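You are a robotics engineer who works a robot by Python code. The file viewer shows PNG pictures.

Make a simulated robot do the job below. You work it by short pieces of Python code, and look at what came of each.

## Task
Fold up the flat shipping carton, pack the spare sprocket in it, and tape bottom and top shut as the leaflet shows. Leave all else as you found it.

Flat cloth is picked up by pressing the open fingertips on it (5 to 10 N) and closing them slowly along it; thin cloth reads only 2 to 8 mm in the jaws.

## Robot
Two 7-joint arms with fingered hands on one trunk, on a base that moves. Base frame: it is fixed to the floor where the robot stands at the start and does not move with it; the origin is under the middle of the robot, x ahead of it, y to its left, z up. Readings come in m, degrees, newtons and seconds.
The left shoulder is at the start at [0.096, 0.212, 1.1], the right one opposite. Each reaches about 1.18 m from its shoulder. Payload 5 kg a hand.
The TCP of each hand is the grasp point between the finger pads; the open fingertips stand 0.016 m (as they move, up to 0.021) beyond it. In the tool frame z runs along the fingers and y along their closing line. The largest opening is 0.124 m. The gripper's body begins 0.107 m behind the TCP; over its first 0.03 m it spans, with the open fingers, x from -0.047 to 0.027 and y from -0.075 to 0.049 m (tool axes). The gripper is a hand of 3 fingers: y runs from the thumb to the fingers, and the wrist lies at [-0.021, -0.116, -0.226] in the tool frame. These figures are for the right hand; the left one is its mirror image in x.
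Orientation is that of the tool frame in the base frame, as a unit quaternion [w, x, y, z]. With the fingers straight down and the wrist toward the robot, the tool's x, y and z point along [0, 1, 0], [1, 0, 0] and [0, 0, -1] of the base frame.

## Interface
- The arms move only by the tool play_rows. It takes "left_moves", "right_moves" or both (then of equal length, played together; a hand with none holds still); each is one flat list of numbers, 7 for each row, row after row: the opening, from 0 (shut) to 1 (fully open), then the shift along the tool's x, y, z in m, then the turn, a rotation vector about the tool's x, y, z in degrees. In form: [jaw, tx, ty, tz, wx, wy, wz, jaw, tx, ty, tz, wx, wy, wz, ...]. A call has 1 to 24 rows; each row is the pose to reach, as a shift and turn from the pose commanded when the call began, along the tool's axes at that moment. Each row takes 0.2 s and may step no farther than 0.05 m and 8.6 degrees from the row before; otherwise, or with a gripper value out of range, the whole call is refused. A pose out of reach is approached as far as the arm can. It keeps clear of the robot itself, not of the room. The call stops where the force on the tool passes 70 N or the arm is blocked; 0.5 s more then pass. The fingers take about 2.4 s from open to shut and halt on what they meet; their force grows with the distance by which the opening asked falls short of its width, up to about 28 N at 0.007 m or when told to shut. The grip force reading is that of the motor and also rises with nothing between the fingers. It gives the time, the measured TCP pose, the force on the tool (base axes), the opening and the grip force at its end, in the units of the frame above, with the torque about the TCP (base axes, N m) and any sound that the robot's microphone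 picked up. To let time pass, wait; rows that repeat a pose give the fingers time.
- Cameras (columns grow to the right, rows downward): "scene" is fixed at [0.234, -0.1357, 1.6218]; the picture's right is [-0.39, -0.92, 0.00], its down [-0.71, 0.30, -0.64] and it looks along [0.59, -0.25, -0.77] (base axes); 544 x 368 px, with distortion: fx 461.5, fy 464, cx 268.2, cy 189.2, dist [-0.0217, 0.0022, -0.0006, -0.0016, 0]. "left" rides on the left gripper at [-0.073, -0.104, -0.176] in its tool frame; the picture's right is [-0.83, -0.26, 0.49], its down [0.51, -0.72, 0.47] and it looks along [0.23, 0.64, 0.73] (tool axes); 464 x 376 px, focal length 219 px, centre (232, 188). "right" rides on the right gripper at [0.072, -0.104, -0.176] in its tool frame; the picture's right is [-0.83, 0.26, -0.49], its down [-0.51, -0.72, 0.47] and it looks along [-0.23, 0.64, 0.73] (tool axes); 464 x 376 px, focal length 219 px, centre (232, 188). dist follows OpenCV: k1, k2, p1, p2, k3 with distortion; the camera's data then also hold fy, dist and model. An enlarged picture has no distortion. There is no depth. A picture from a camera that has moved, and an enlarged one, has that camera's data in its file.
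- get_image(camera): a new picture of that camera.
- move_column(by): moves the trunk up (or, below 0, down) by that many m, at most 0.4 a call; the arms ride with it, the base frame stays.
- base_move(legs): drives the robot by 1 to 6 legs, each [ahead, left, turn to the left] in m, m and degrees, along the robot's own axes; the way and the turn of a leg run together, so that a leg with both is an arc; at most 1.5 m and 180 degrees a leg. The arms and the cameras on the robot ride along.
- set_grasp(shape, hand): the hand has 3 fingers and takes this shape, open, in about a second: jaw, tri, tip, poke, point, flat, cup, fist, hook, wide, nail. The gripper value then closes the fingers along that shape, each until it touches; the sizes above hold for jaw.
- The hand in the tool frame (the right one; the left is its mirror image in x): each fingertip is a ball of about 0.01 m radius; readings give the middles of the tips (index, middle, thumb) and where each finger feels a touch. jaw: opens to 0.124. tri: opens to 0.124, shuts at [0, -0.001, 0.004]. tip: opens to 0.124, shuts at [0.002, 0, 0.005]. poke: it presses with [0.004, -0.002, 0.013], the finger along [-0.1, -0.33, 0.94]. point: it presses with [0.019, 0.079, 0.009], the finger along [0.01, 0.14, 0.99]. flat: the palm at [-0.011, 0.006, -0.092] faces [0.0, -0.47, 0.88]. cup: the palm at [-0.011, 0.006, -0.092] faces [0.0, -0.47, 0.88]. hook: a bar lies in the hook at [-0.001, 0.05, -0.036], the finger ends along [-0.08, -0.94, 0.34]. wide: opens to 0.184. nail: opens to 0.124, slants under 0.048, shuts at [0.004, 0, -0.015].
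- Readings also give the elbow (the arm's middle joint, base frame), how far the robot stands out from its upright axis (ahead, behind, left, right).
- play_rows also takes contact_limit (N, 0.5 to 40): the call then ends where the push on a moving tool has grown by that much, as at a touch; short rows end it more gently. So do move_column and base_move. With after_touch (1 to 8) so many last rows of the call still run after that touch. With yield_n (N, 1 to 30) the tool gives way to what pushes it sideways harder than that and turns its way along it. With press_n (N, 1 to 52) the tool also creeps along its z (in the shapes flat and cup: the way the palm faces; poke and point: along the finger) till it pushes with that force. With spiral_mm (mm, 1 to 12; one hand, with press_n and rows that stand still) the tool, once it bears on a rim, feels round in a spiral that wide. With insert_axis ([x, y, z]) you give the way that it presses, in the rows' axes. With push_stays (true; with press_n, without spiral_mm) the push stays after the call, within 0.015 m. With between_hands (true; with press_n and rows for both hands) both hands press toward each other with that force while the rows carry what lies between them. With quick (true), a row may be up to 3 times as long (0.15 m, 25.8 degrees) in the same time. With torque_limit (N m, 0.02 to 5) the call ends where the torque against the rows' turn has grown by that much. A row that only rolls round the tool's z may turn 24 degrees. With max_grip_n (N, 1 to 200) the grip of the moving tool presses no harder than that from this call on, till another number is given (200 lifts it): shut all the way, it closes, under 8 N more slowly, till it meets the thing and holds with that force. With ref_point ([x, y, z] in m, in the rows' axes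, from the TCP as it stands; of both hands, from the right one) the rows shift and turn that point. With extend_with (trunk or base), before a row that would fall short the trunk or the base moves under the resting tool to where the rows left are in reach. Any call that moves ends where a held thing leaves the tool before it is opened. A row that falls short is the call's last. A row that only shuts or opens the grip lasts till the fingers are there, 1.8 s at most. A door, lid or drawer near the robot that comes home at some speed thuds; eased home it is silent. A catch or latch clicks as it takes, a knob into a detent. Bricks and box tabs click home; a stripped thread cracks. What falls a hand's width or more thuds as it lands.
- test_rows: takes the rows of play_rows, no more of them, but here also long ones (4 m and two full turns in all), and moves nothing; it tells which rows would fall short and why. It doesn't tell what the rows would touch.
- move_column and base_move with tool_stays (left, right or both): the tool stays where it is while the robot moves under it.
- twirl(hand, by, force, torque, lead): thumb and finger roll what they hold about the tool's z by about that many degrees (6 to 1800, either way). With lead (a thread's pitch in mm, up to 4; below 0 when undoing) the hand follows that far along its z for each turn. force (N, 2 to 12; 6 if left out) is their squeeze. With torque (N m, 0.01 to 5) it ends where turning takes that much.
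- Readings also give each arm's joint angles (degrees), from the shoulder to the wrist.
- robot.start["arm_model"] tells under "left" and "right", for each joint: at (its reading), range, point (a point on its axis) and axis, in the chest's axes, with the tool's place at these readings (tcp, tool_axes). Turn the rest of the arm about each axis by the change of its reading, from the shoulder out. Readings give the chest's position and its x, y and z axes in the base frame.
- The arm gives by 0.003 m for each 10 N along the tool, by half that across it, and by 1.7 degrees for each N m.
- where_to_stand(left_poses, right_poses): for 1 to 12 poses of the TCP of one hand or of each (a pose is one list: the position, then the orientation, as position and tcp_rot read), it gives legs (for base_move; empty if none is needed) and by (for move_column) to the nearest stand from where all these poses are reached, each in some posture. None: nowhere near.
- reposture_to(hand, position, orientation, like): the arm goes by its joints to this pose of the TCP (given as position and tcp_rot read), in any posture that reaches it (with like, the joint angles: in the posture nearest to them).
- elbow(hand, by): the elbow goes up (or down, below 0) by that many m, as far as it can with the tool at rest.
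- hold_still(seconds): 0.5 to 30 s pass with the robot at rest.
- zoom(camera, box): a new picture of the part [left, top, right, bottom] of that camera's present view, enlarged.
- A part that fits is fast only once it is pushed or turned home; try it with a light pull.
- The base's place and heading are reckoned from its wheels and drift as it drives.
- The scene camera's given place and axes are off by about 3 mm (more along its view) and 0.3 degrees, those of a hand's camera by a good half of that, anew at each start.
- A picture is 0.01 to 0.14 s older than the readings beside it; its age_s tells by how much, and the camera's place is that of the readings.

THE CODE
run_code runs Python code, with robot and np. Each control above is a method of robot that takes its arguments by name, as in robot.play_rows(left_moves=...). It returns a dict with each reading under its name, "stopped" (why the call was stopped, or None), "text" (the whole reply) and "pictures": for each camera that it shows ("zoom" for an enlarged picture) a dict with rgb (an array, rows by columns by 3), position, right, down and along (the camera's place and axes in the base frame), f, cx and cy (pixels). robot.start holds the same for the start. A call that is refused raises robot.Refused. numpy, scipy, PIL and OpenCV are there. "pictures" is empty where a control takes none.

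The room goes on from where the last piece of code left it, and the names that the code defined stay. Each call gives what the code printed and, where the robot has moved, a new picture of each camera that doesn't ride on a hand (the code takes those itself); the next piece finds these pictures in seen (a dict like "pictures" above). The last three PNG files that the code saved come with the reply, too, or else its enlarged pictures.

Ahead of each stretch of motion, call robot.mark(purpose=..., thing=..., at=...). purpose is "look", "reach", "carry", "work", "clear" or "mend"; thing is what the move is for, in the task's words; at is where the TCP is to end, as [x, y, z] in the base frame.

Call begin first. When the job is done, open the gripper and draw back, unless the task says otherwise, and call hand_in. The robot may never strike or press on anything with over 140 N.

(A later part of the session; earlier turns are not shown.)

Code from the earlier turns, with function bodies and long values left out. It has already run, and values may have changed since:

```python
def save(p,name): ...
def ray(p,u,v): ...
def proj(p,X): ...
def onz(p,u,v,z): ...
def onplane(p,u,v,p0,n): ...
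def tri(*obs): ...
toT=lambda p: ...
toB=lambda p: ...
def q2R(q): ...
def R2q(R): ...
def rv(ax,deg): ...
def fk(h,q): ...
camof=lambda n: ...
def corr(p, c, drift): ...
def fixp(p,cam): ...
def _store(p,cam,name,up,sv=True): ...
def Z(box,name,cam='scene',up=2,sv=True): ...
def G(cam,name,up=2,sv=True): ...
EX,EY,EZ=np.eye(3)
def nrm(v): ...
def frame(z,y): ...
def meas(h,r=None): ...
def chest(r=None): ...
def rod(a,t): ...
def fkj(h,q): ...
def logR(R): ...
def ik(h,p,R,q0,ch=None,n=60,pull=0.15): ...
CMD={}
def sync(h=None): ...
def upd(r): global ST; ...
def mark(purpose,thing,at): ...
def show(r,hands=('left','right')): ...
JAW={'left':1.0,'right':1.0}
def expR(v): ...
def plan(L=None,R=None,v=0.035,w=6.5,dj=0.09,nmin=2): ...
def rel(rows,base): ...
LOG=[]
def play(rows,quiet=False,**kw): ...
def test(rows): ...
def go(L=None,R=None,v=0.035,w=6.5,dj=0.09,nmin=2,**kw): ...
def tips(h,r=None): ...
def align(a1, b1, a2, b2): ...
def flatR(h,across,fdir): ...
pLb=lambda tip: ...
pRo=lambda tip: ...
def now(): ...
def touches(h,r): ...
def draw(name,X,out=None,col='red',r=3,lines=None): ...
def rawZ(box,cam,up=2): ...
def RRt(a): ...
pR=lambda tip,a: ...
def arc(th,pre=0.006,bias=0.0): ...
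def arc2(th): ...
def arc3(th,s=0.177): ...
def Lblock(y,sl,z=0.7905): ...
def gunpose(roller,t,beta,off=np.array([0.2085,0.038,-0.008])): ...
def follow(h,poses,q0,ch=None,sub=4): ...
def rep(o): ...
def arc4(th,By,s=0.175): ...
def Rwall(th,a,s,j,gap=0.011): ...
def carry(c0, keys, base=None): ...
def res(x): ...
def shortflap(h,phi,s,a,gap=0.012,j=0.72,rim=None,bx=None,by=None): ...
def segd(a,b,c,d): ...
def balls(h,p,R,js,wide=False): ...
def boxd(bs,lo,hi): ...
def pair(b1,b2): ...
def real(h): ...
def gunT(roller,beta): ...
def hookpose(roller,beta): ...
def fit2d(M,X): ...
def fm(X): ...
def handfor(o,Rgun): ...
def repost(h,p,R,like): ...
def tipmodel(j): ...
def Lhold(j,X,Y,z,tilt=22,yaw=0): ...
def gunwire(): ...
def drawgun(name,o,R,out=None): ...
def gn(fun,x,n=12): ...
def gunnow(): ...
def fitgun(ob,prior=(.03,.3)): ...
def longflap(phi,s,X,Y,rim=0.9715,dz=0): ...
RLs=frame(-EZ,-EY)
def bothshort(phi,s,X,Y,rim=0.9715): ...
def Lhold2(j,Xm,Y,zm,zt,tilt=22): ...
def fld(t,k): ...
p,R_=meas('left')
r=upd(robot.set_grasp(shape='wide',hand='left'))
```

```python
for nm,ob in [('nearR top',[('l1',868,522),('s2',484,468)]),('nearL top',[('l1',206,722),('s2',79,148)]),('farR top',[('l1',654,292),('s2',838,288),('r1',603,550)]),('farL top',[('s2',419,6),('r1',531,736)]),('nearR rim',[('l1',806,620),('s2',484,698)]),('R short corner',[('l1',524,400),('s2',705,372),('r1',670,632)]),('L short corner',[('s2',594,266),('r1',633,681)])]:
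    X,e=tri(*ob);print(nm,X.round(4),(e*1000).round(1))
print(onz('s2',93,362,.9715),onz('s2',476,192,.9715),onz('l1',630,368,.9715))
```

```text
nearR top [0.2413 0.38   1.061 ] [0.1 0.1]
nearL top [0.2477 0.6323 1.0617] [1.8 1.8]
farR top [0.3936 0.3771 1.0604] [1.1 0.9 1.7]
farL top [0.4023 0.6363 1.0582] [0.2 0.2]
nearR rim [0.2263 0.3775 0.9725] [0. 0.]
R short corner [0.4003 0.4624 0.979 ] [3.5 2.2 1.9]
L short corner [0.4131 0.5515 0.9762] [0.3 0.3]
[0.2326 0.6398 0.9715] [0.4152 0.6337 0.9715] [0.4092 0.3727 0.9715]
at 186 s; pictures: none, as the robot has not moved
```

```python
BX,BY=0.3208,0.506;yaw=-1.4
def yawed(w,c,a): 
    Q=rv(EZ,a);c=np.array([c[0],c[1],0.]);return (c+Q@(w[0]-c),Q@w[1],w[2])
p0,R0=CMD['left'];Rt=rv(EZ,yaw)@RLs;dR=logR(Rt@R0.T)
ws=[(np.array([0.319,0.517,1.085]),expR(.1*dR)@R0,.92),(np.array([0.319,0.51,1.10]),expR(.5*dR)@R0,.65),(np.array([0.318,0.506,1.055]),expR(.95*dR)@R0,.52)]
ws+=[yawed(bothshort(f,s,BX,BY),(BX,BY),yaw) for f,s in [(80,.075)]]
rows=plan(L=ws,v=0.025,w=7,dj=0.07);test(rows)
mark('mend','short bottom flaps of the carton',ws[-1][0])
r=play(rows);print(tips('left'),touches('left',r))
ws=[yawed(bothshort(f,s,BX,BY),(BX,BY),yaw) for f,s in [(100,.073),(115,.068),(130,.062),(145,.056),(156,.053)]]
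if r['stopped'] is None:
    mark('work','short bottom flaps of the carton',ws[-1][0])
    r=go(L=ws,v=0.01,dj=0.05);print(tips('left'),touches('left',r))
G('left','l1');Z([120,10,300,130],'s2');G('right','r1')
```

```text
test 17 rows: every row is in reach
left fingertips at the last pose, as now bent (base frame): [[1.009, -0.351, 1.017], [1.016, -0.374, 1.015], [1.203, -0.295, 1.019]]
t 189.8 stopped: None {'right_touch': [[0.0126, -0.0004, -0.0605], [-0.0123, -0.0019, -0.0709], [0.0255, -0.01, -0.085]], "left joints allow a turn about the tool's z of": [130.0, -210.0]}
  left [0.3185 0.5065 1.0005] dev [ 0.7  0.4 -0.4] [ 0.   0.2 -0.1] F [-0.3 -0.9  0.3] M [0.01 0.04 0.  ] w 0.0981 g 0.2 q [ 83  20 -54  77  84 -81 -44]
[[0.3079 0.4485 0.9959]
 [0.332  0.4477 0.9957]
 [0.3193 0.5656 0.9979]] []
t 193.1 stopped: None {'left_touch': [[-0.0139, 0.0987, -0.0012], [0.015, 0.1023, -0.0075], [-0.0018, -0.1102, -0.0126]], 'right_touch': [[0.0115, -0.0016, -0.0599], [-0.0121, -0.0014, -0.0707], [0.0255, -0.0104, -0.0844]], "left joints allow a turn about the tool's z of": [120.0, -210.0]}
  left [0.3184 0.5057 0.9113] dev [ 0.6 -0.4 -1.4] [0.1 0.2 0.2] F [-0.7 -1.   0.7] M [-0.03 -0.03  0.01] w 0.1694 g 0.1 q [ 79  19 -56  74  82 -76 -48]
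[[0.3072 0.4154 0.9199]
 [0.3316 0.411  0.9239]
 [0.323  0.602  0.925 ]] [[0.3024, 0.4073, 0.9124], [0.3313, 0.4031, 0.9185], [0.319, 0.6159, 0.9241]]
at 193 s; pictures: scene, l1.png, s2.png, r1.png
```

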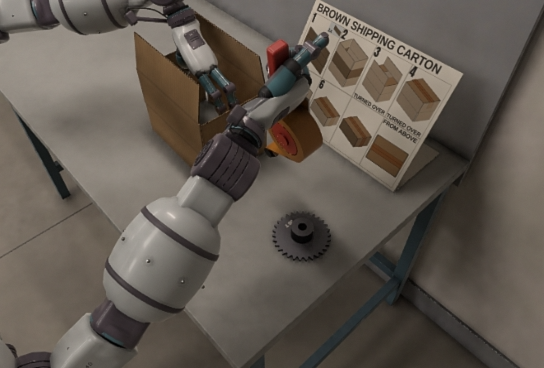

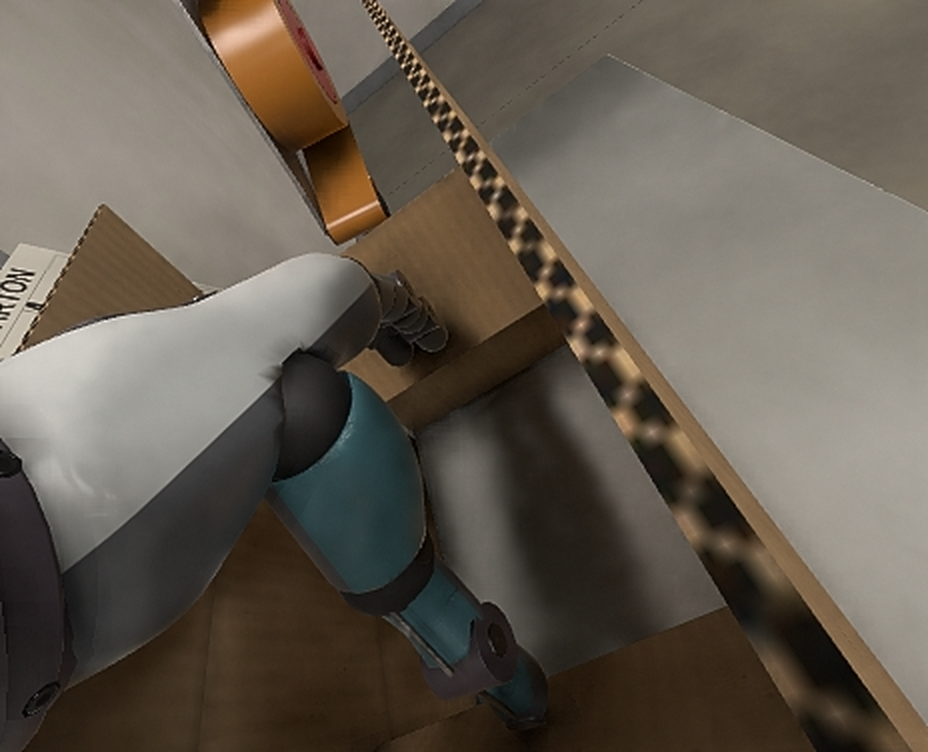

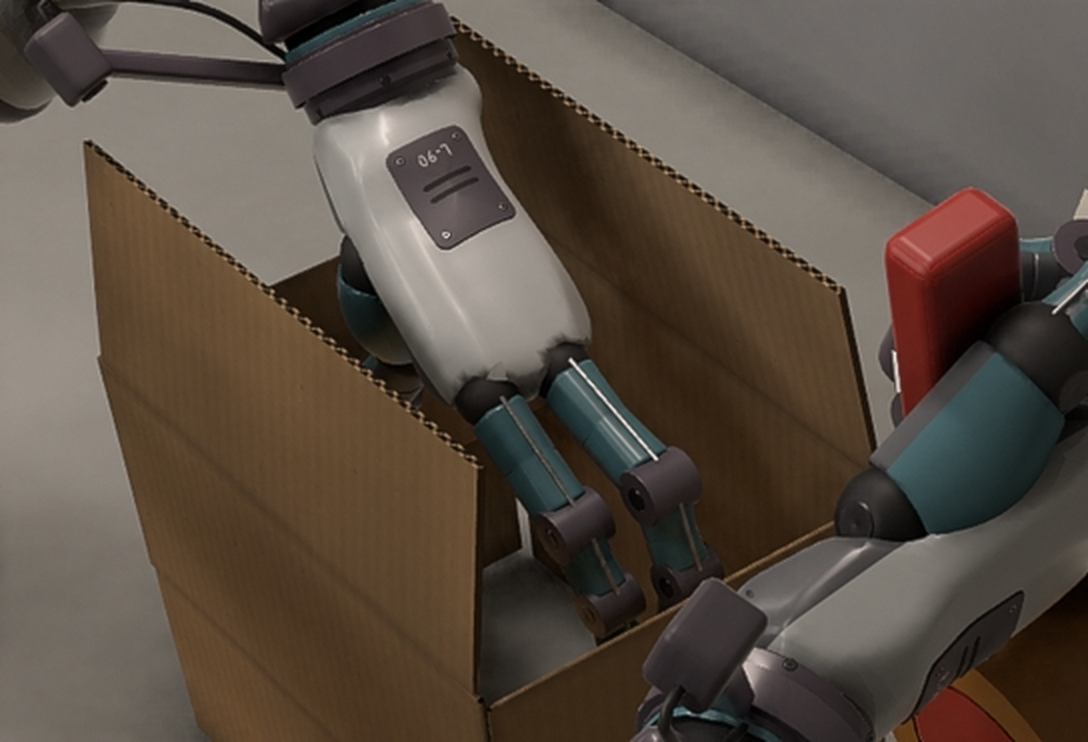

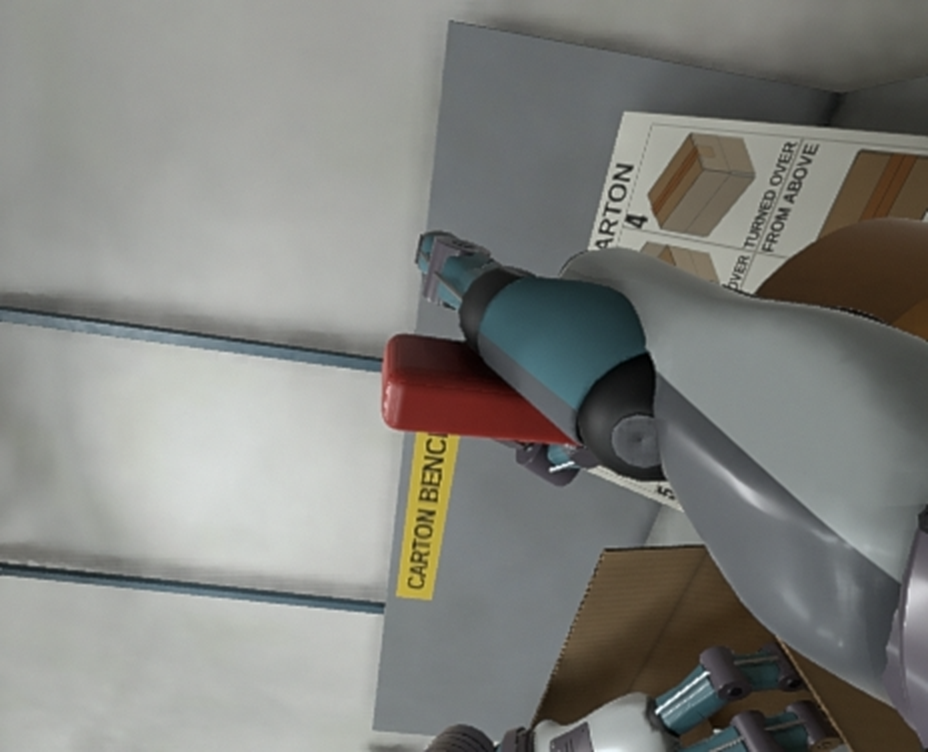

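```python
p,R_=CMD['left']
r=play({'left':[(p+[0,0,-.001],R_,1.0)]},quiet=True)
r=upd(robot.hold_still(seconds=7));show(r,['left']);print(tips('left'))
ws=[yawed(bothshort(f,s,BX,BY),(BX,BY),yaw) for f,s in [(145,.058),(130,.064),(115,.069),(100,.073),(82,.075)]]
mark('clear','short bottom flaps of the carton',ws[-1][0])
r=go(L=ws,v=0.014,dj=0.07);print(tips('left'),touches('left',r))
G('left','l1');Z([120,10,300,130],'s2');G('right','r1')
```

```text
t 201.4 stopped: None {'left_mean force': [-0.61, 0.08, 3.21], 'left_touch': [[-0.0136, 0.1088, -0.0121], None, [0.0069, -0.1144, -0.0215]], 'right_mean force': [-0.03, 0.03, -4.14], 'right_touch': [[0.0129, -0.0013, -0.06], [-0.0124, -0.0022, -0.071], [0.0253, -0.01, -0.0852]]}
  left [0.319  0.5065 0.9135] dev [1.2 0.5 1.8] [0.5 0.1 0.3] F [0.6 0.1 3.4] M [0.22 0.01 0.06] w 0.1837 g 0.1 q [ 79  19 -56  75  81 -76 -48]
[[0.3087 0.4056 0.9324]
 [0.3331 0.405  0.9313]
 [0.3211 0.6092 0.9341]]
t 203.8 stopped: stopped in row 11 (left hand): the held thing left the tool; the commanded pose is now the measured one {'right_touch': [[0.0125, -0.0008, -0.0597], [-0.0113, -0.0017, -0.0712], [0.0261, -0.0103, -0.0848]], "left joints allow a turn about the tool's z of": [130.0, -210.0], 'stopped in row 11 (left hand)': 'the held thing left the tool; the commanded pose is now the measured one'}
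  left [0.3194 0.5067 0.9808] dev [0. 0. 0.] [0. 0. 0.] F [-0.  -0.3 -0.1] M [ 0.   -0.02 -0.03] w 0.1008 g 0.0 q [ 82  19 -54  77  83 -80 -44]
[[0.3093 0.4488 0.9753]
 [0.3342 0.4373 0.9762]
 [0.3203 0.565  0.9771]] []
at 204 s; pictures: scene, l1.png, s2.png, r1.png
```

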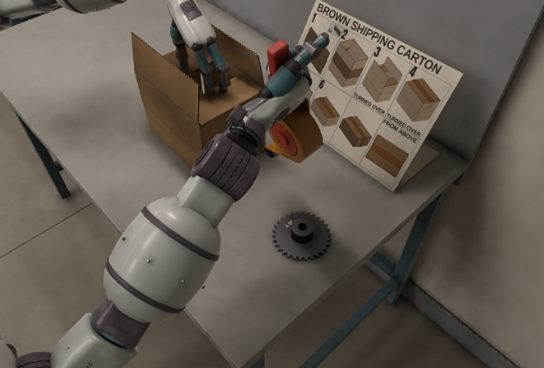

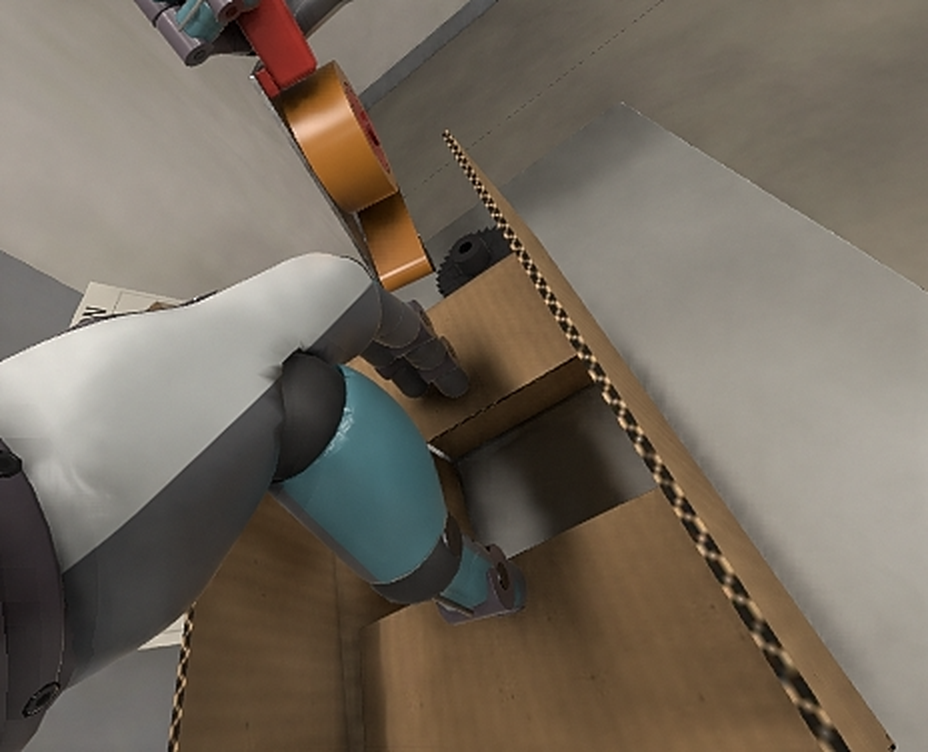

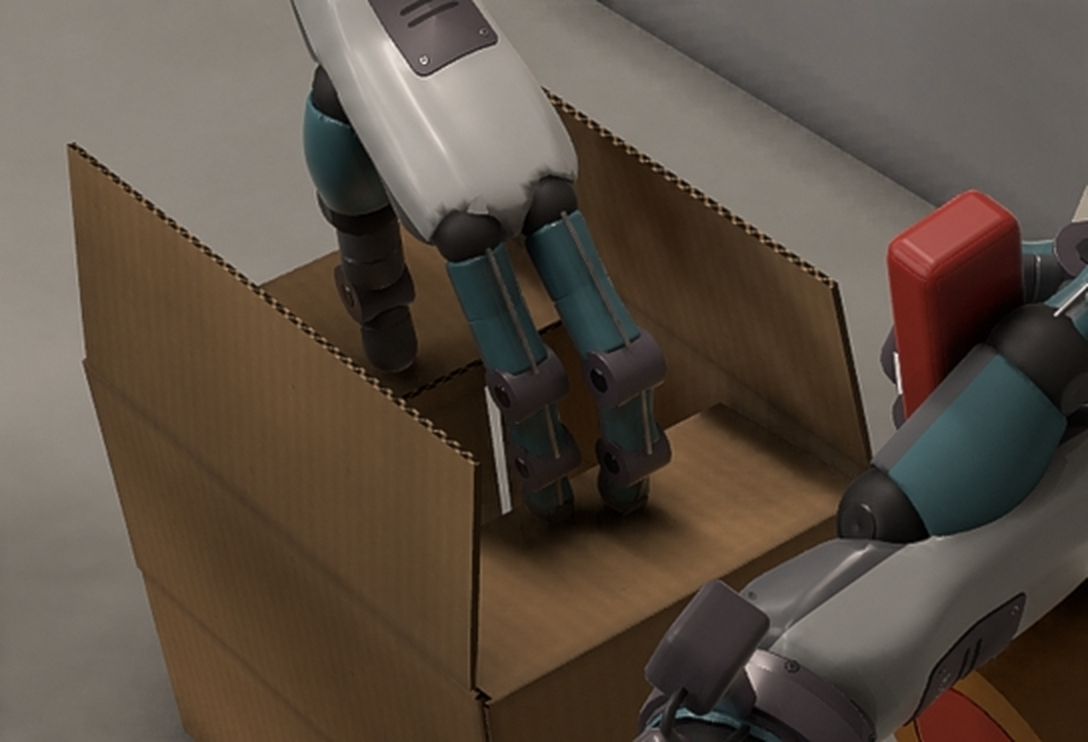

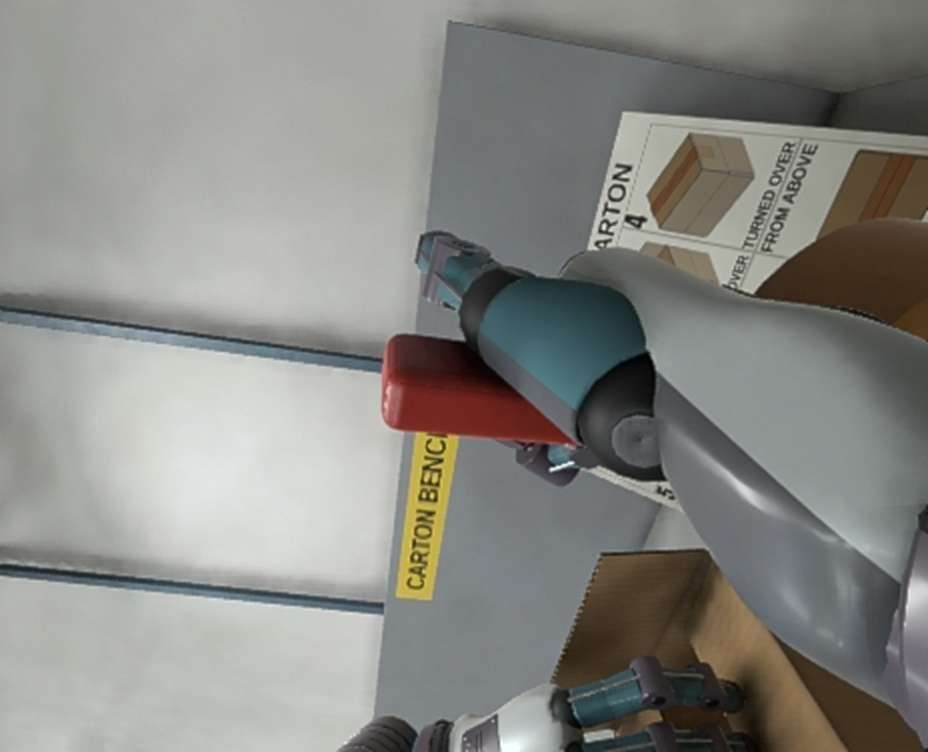

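```python
o={}
for nm,ob in [('nearR top',[('l1',447,131),('s2',476,462)]),('nearL top',[('l1',893,748),('s2',69,145)]),('farR top',[('s2',836,283),('r1',601,554)]),('R short corner',[('s2',720,403),('r1',690,646)])]:
    X,e=tri(*ob);o[nm]=X;print(nm,X.round(4),(e*1000).round(1))
print(onz('s2',84,362,.9715),onz('s2',476,692,.9715),onz('s2',545,90,1.060),onz('s2',836,283,1.060),onz('l1',190,606,1.06),onz('l1',174,750,1.06))
print(CMD['left'],JAW)
```

```text
nearR top [0.2407 0.3825 1.0626] [0.5 0.5]
nearL top [0.2401 0.625  1.0691] [1. 1.]
farR top [0.392  0.3773 1.0631] [0.2 0.2]
R short corner [0.3953 0.4606 0.965 ] [5.9 5.9]
[0.2301 0.6422 0.9715] [0.2268 0.3829 0.9715] [0.3984 0.5504 1.06  ] [0.3949 0.381  1.06  ] [0.4009 0.5449 1.06  ] [0.4004 0.5841 1.06  ]
(array([0.3194, 0.5067, 0.9808]), array([[ 0.9998, -0.0211, -0.0006],
       [-0.0211, -0.9998,  0.0044],
       [-0.0007, -0.0044, -1.    ]])) {'left': 0.5287983769161055, 'right': 0.0}
at 204 s; pictures: none, as the robot has not moved
```

```python
X0,Y0=0.3200,0.523
p0,R0=CMD['left'];w1=Lhold(.95,X0,Y0,1.078);dR=logR(w1[1]@R0.T)
ws=[(np.array([0.319,0.507,1.05]),expR(.05*dR)@R0,.55),(np.array([0.319,0.51,1.095]),expR(.45*dR)@R0,.7),(w1[0]+[0,0,.018],expR(.92*dR)@R0,.95),Lhold(.95,X0,Y0,1.072),Lhold(.92,X0,Y0,1.052)]
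mark('reach','long bottom flaps of the carton',ws[-1][0])
r=go(L=ws,v=0.022,w=7,dj=0.07);print(tips('left'),touches('left',r))
if r['stopped'] is None and abs(r['left_wrist_force'][2])<5:
    ws=[longflap(p,s,X0,Y0) for p,s in [(14,.08),(24,.078),(36,.075)]]
    mark('work','long bottom flaps of the carton',ws[-1][0])
    r=go(L=ws,v=0.01,w=3,dj=0.05);print(tips('left'),touches('left',r),ws[-1][2])
G('left','l1');Z([120,10,300,130],'s2')
```

```text
t 208.1 stopped: None {'left_touch': [None, None, [0.0051, -0.0716, -0.0244]], 'right_touch': [[0.0119, -0.0015, -0.0609], [-0.0124, -0.0017, -0.0708], [0.0257, -0.0097, -0.0854]], "left joints allow a turn about the tool's z of": [220.0, -110.0]}
  left [0.3176 0.5111 1.045 ] dev [-2.7 -1.   0.2] [0.  0.  0.1] F [-1.1  0.5  1.4] M [-0.02  0.04  0.  ] w 0.1726 g 0.1 q [ 73  24 -48 105  34 -80  64]
[[0.4128 0.509  1.0669]
 [0.4114 0.5304 1.0529]
 [0.2172 0.5176 1.054 ]] [None, None, [0.2451, 0.5247, 1.0624]]
t 210.6 stopped: None {'left_touch': [None, None, [0.0041, -0.0729, -0.02]], 'right_touch': [[0.0123, -0.0013, -0.061], [-0.012, -0.0017, -0.0709], [0.0265, -0.0102, -0.0857]], "left joints allow a turn about the tool's z of": [220.0, -110.0]}
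  left [0.3186 0.5171 1.0492] dev [-0.8 -0.7  2.8] [0.2 0.7 0.2] F [ 0.6 -1.2  8.4] M [0.09 0.55 0.01] w 0.1671 g 5.4 q [ 73  25 -48 106  34 -80  64]
[[0.4073 0.5116 1.0665]
 [0.4078 0.5358 1.0562]
 [0.2253 0.519  1.0542]] [None, None, [0.2447, 0.528, 1.0615]] 0.503832254641403
at 211 s; pictures: scene, l1.png, s2.png
```

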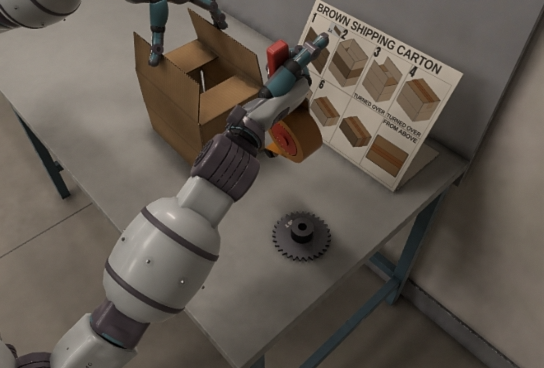

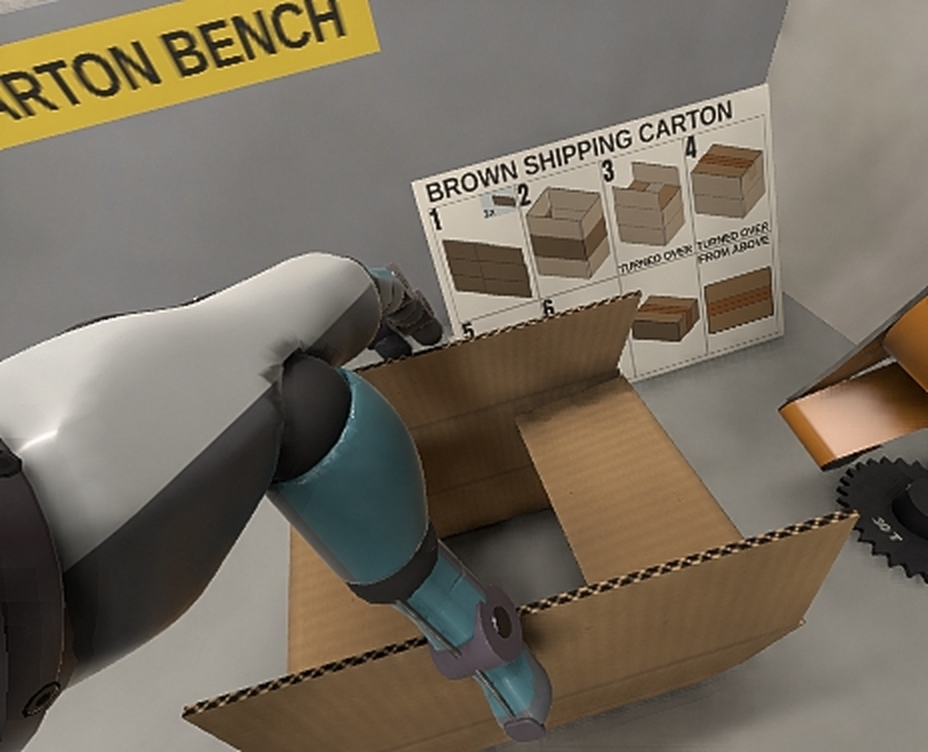

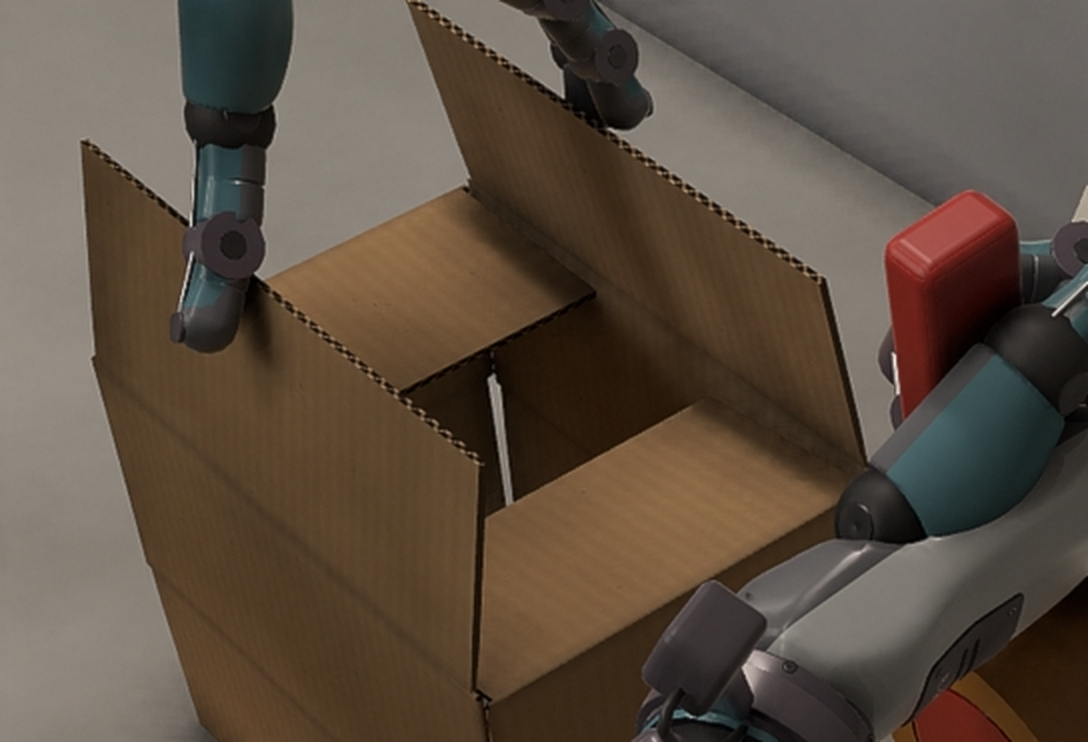

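```python
r=upd(robot.set_grasp(shape='jaw',hand='left'));JAW['left']=1.0;sync('left');show(r,['left']);LOG.append(r['text'])
print(tips('left'),touches('left',r),r['left_fingertips'])
Z([120,10,300,130],'s2')
```

```text
t 211.5 stopped: None {'left_touch': [[-0.0077, 0.0652, -0.0009], [0.0172, 0.0699, 0.0035], [0.0008, -0.0686, 0.0022]], 'right_touch': [[0.0125, -0.0023, -0.0596], [-0.0125, -0.0016, -0.0723], [0.0259, -0.0109, -0.085]]}
  left [0.318  0.5185 1.0496] dev [0. 0. 0.] [0. 0. 0.] F [0.2 2.1 6.4] M [-0.01  0.03 -0.04] w 0.124 g 0.1 q [ 73  25 -48 106  34 -80  64]
[[0.3933 0.5095 1.0554]
 [0.3958 0.5327 1.0477]
 [0.241  0.5183 1.0436]] [[0.3828, 0.5118, 1.0582], [0.3884, 0.5332, 1.0452], [0.2498, 0.5182, 1.0421]] [[-0.0085, 0.0755, 0.0033], [0.016, 0.0774, 0.0019], [0.0001, -0.0773, 0.0002]]
at 212 s; pictures: scene, s2.png
```

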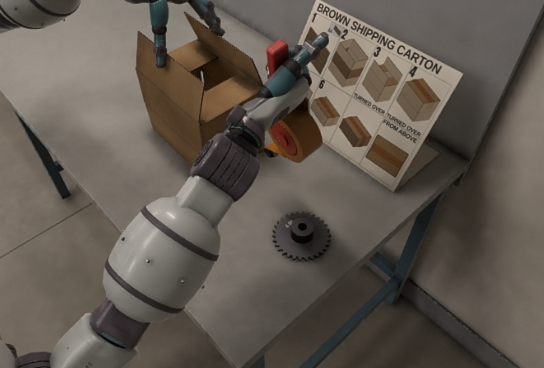

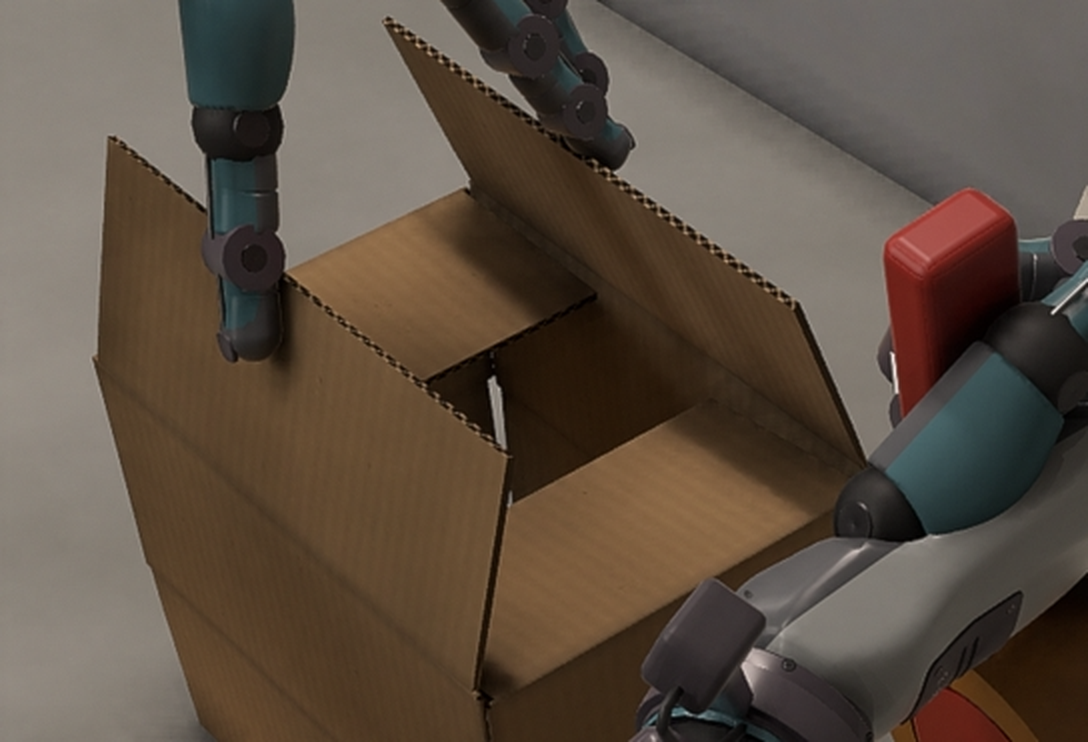

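```python
p,R_=CMD['left']
rows=[(p+[0.0003*k,0,-d],R_,j) for k,(d,j) in enumerate([(0,.9),(0,.8),(.001,.7),(.003,.6),(.005,.5),(.008,.5),(.01,.5)])]
r=play({'left':rows})
print(tips('left'),touches('left',r),r['left_fingertips'])
Z([120,10,300,130],'s2')
```

```text
t 214.6 stopped: None {'left_touch': [None, [0.0164, 0.059, 0.0084], [-0.0002, -0.0532, 0.0072]], 'right_touch': [[0.0122, -0.0015, -0.0594], [-0.0112, -0.0028, -0.0719], [0.0262, -0.0094, -0.0849]], "left joints allow a turn about the tool's z of": [220.0, -110.0]}
  left [0.3209 0.5175 1.0401] dev [ 1.1 -0.9  0.5] [-0.  -0.7 -0.1] F [-0.9  0.2  9. ] M [ 0.11 -0.2  -0.08] w 0.1072 g 4.9 q [ 72  26 -48 106  33 -78  64]
[[0.3822 0.5084 1.043 ]
 [0.386  0.5284 1.0357]
 [0.2612 0.5155 1.0319]] [None, [0.3809, 0.5296, 1.0314], [0.2685, 0.5146, 1.0289]] [[-0.0076, 0.0613, 0.0057], [0.0138, 0.0645, 0.0053], [-0.0007, -0.0602, 0.0035]]
at 215 s; pictures: scene, s2.png
```

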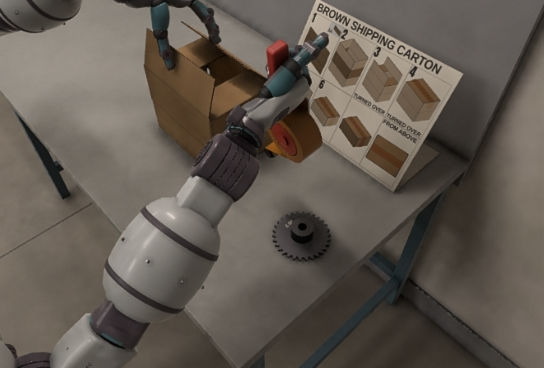

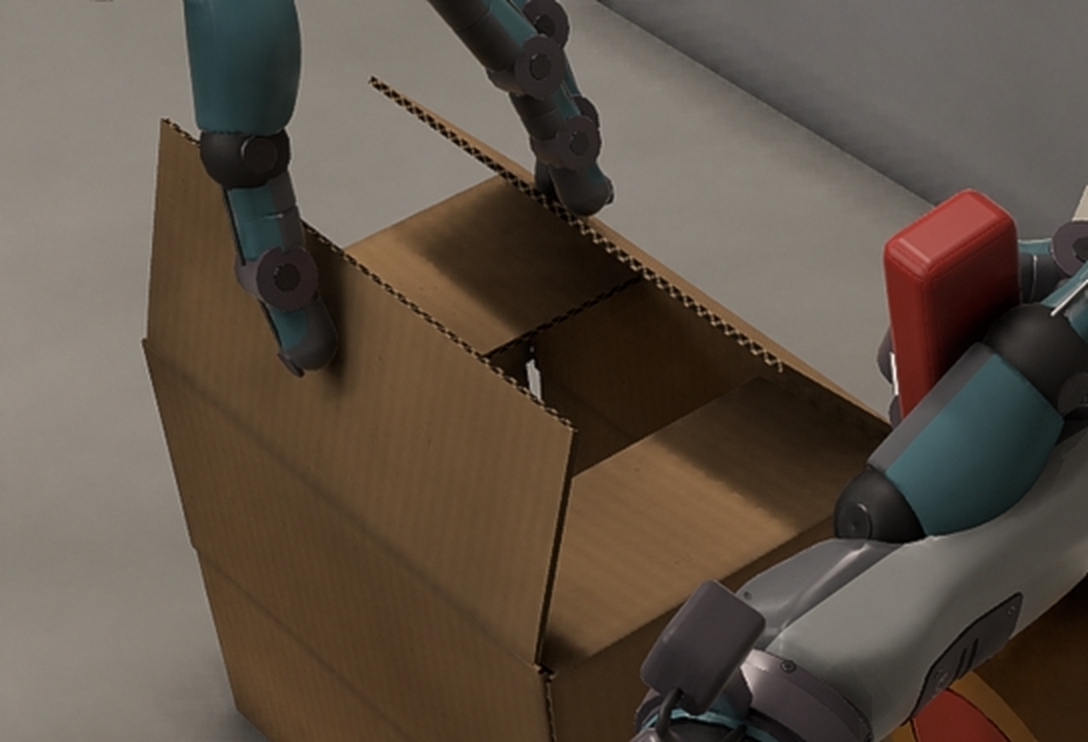

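```python
print(onz('s2',146,340,.9715),onz('s2',541,667,.9715))
p,R_=CMD['left']
ws=[(p+[0.012,0,-.012],R_,.5),(p+[0.018,0,-.026],R_,.5)]
mark('work','long bottom flaps of the carton',ws[-1][0])
r=go(L=ws,v=0.005)
print(tips('left'),touches('left',r),r['left_fingertips'])
Z([120,10,300,130],'s2');print(onz('s2',146,340,.9715))
```

```text
[0.2559 0.6381 0.9715] [0.2514 0.3779 0.9715]
t 216.6 stopped: None {'left_touch': [None, [0.0187, 0.0668, 0.0151], [-0.0013, -0.0559, 0.0071]], 'right_touch': [[0.0125, -0.0022, -0.0612], [-0.0116, -0.0027, -0.0718], [0.0262, -0.01, -0.0846]], "left joints allow a turn about the tool's z of": [210.0, -120.0]}
  left [0.3365 0.5172 1.0196] dev [-1.4 -1.3  6. ] [-0.1 -0.7 -0.1] F [-2.2  0.9 13.6] M [ 0.09 -0.11 -0.03] w 0.1079 g 5.0 q [ 71  25 -49 103  32 -75  62]
[[0.3978 0.508  1.0225]
 [0.4031 0.5285 1.0155]
 [0.2729 0.5139 1.0107]] [None, [0.4049, 0.5289, 1.0045], [0.2813, 0.5133, 1.0087]] [[-0.0076, 0.0613, 0.0057], [0.0142, 0.066, 0.0049], [-0.0018, -0.0641, 0.0043]]
[0.2559 0.6381 0.9715]
at 217 s; pictures: scene, s2.png
```

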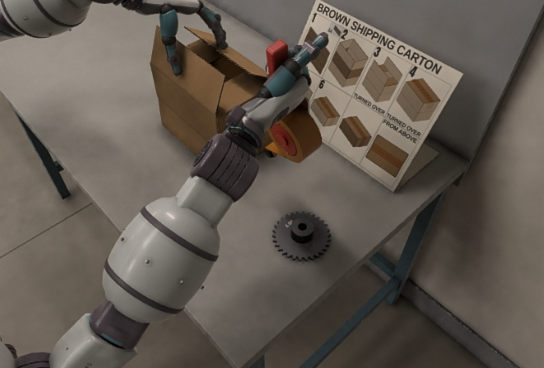

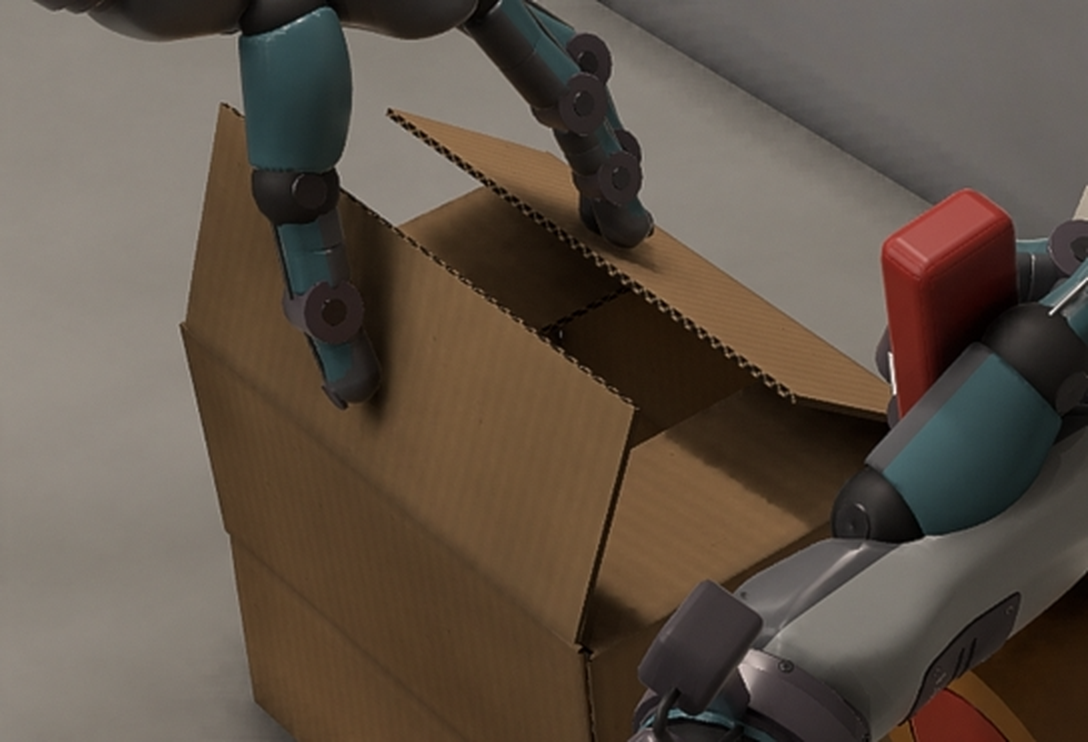

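```python
print(onz('s2',181,324,.9715),onz('s2',584,649,.9715))
p,R_=meas('left');R_=CMD['left'][1]
ws=[(p+[-0.010,0,-.012],R_,.87),(p+[-0.021,0,-.034],R_,.87),(p+[-0.035,0,-.036],R_,.87),(p+[-0.052,0,-.036],R_,.87)]
rows=plan(L=ws[:2],v=0.008,dj=1)['left'];q0=ws[1][0]
rows+=[(q0+(ws[3][0]-q0)*(0.5-0.5*np.cos(np.pi*k/14))+[0,0,-.002*min(1,k/4)*(1-k/14)],R_,.87) for k in range(1,15)]
rows=[(a,b,.87) for a,b,c in rows]
mark('work','far long bottom flap of the carton',ws[-1][0])
r=play({'left':rows})
print(tips('left'),touches('left',r),r['left_fingertips'])
Z([120,10,300,130],'s2');G('left','l1');G('right','r1')
```

```text
[0.272  0.6379 0.9715] [0.2683 0.3751 0.9715]
t 221.3 stopped: None {'left_touch': [None, [0.0211, 0.0656, 0.016], [0.001, -0.0562, 0.006]], 'right_touch': [[0.0119, -0.0016, -0.0615], [-0.0118, -0.0023, -0.072], [0.0261, -0.0099, -0.0847]], "left joints allow a turn about the tool's z of": [220.0, -110.0]}
  left [0.287  0.5169 0.9874] dev [ 2.5 -0.3  3.8] [ 0.2 -2.1 -0.3] F [ 3.8  0.6 12.8] M [ 0.16 -1.   -0.09] w 0.1062 g 0.1 q [ 66  27 -50 110  27 -75  66]
[[0.3507 0.5073 0.9923]
 [0.3512 0.5287 0.9848]
 [0.2233 0.5157 0.978 ]] [None, [0.3548, 0.5303, 0.9722], [0.2318, 0.5157, 0.9752]] [[-0.0079, 0.0639, 0.0056], [0.0148, 0.0635, 0.0046], [-0.0004, -0.0644, 0.0026]]
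at 221 s; pictures: scene, s2.png, l1.png, r1.png
```

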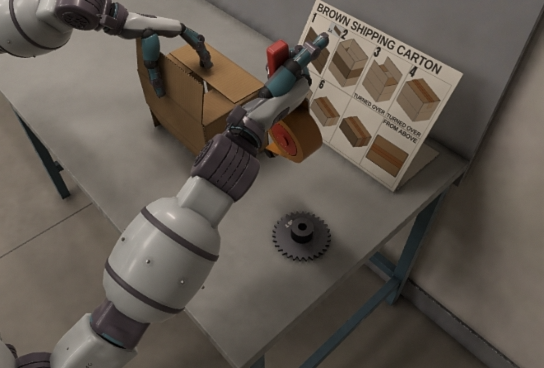

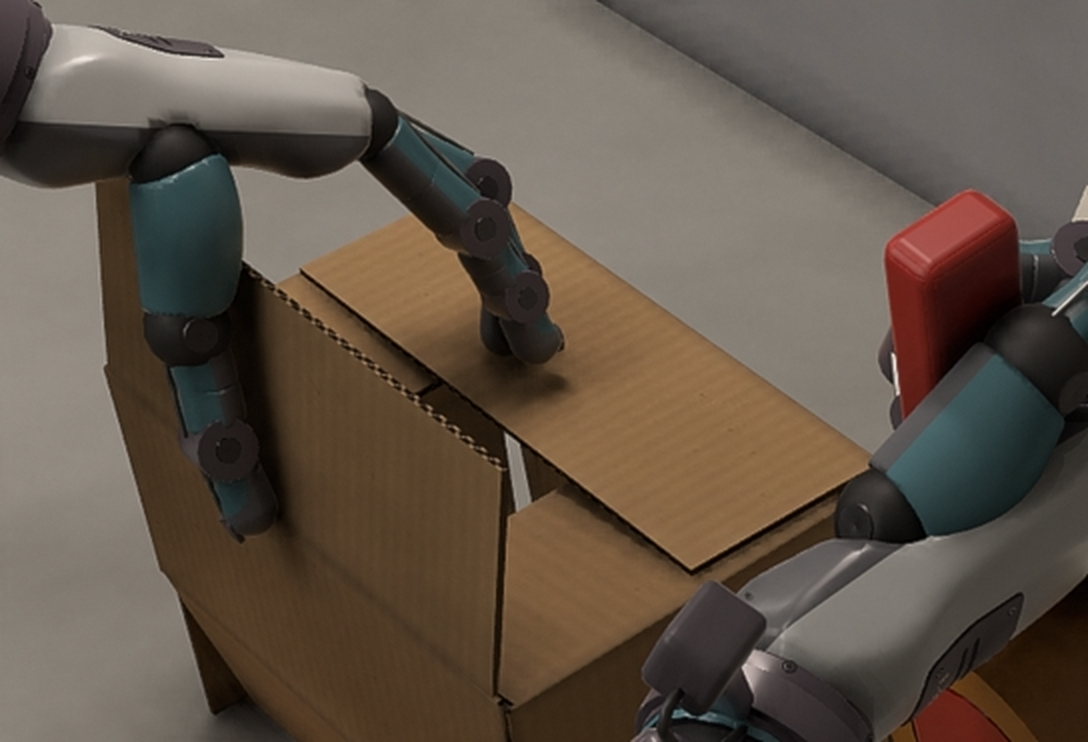

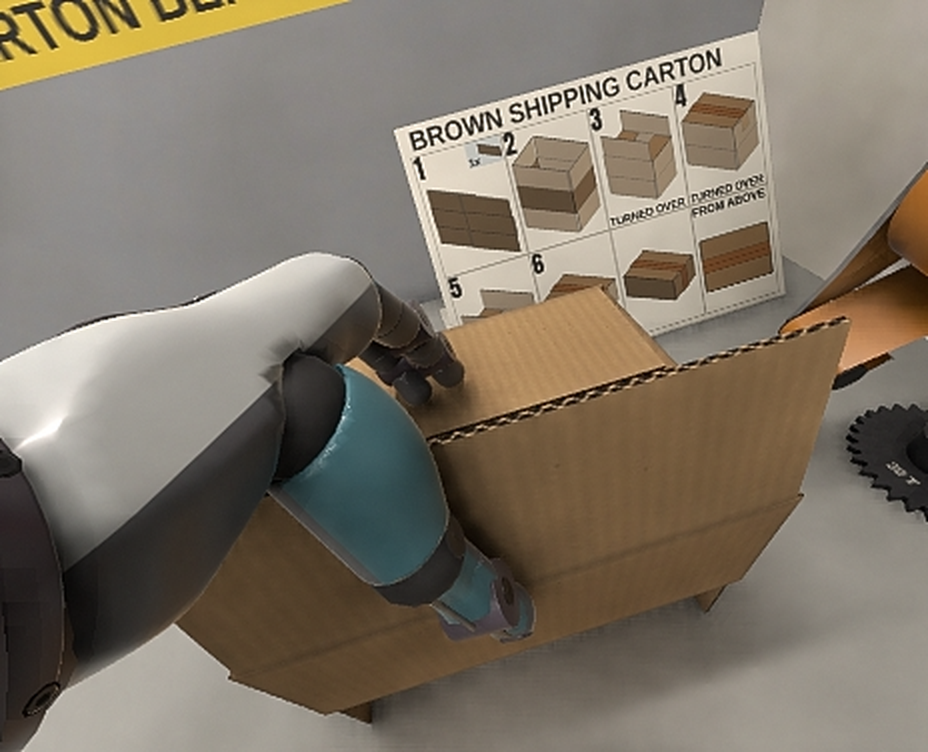

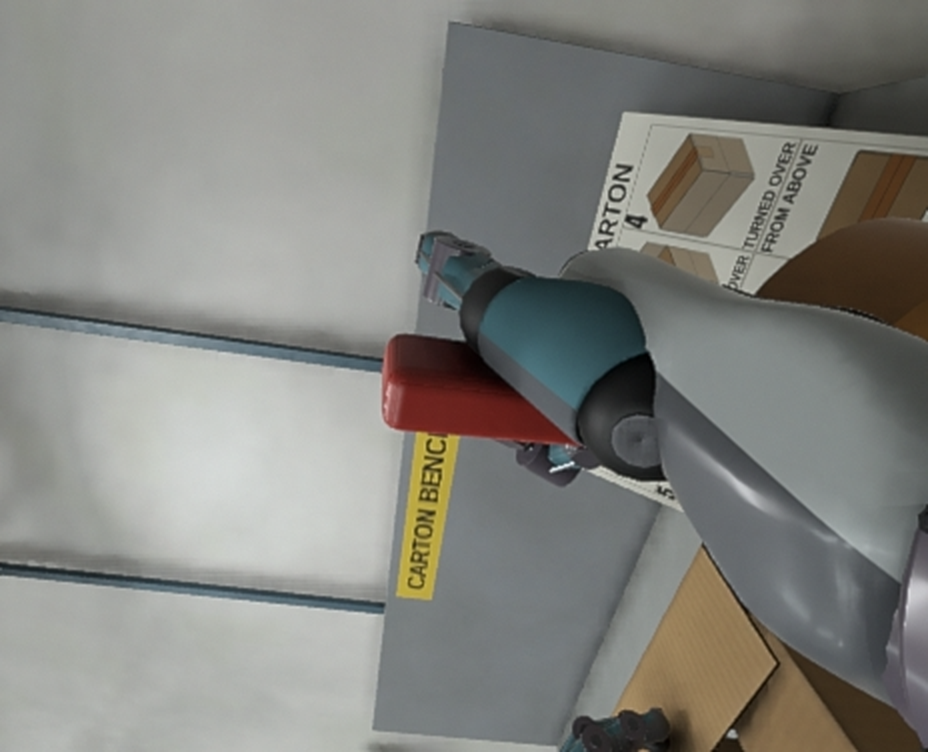

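```python
for nm,ob in [('nearR top',[('l1',848,320),('s2',503,467)]),('nearR rim',[('l1',802,495),('s2',498,697)]),('far flap R free',[('s2',694,570),('r1',777,663)]),('farR rim',[('l1',600,287),('r1',703,548)]),('nearL low hinge',[('l1',230,680),('s2',162,572)]),('L short foot',[('l1',372,722),('s2',213,713)]),('near long foot L',[('l1',330,714),('s2',246,697)])]:
    X,e=tri(*ob);print(nm,X.round(4),(e*1000).round(1))
print(onz('l1',706,612,.78),onz('l1',372,722,.78),onz('s2',213,713,.78))
Z([130,100,230,180],'s3');Z([80,270,420,376],'l3','left')
```

```text
nearR top [0.2484 0.3797 1.058 ] [0.2 0.2]
nearR rim [0.232  0.3769 0.9703] [0.4 0.4]
far flap R free [0.3424 0.4057 0.9475] [0.1 0.1]
farR rim [0.4153 0.3809 0.9722] [0.5 0.5]
nearL low hinge [0.306  0.7682 0.7552] [10.8 10.8]
L short foot [0.2451 0.6364 0.7829] [1.7 1.7]
near long foot L [0.2764 0.6827 0.7398] [5.2 5.2]
[0.2425 0.3742 0.78  ] [0.2473 0.6368 0.78  ] [0.2447 0.6398 0.78  ]
at 221 s; pictures: s3.png, l3.png
```

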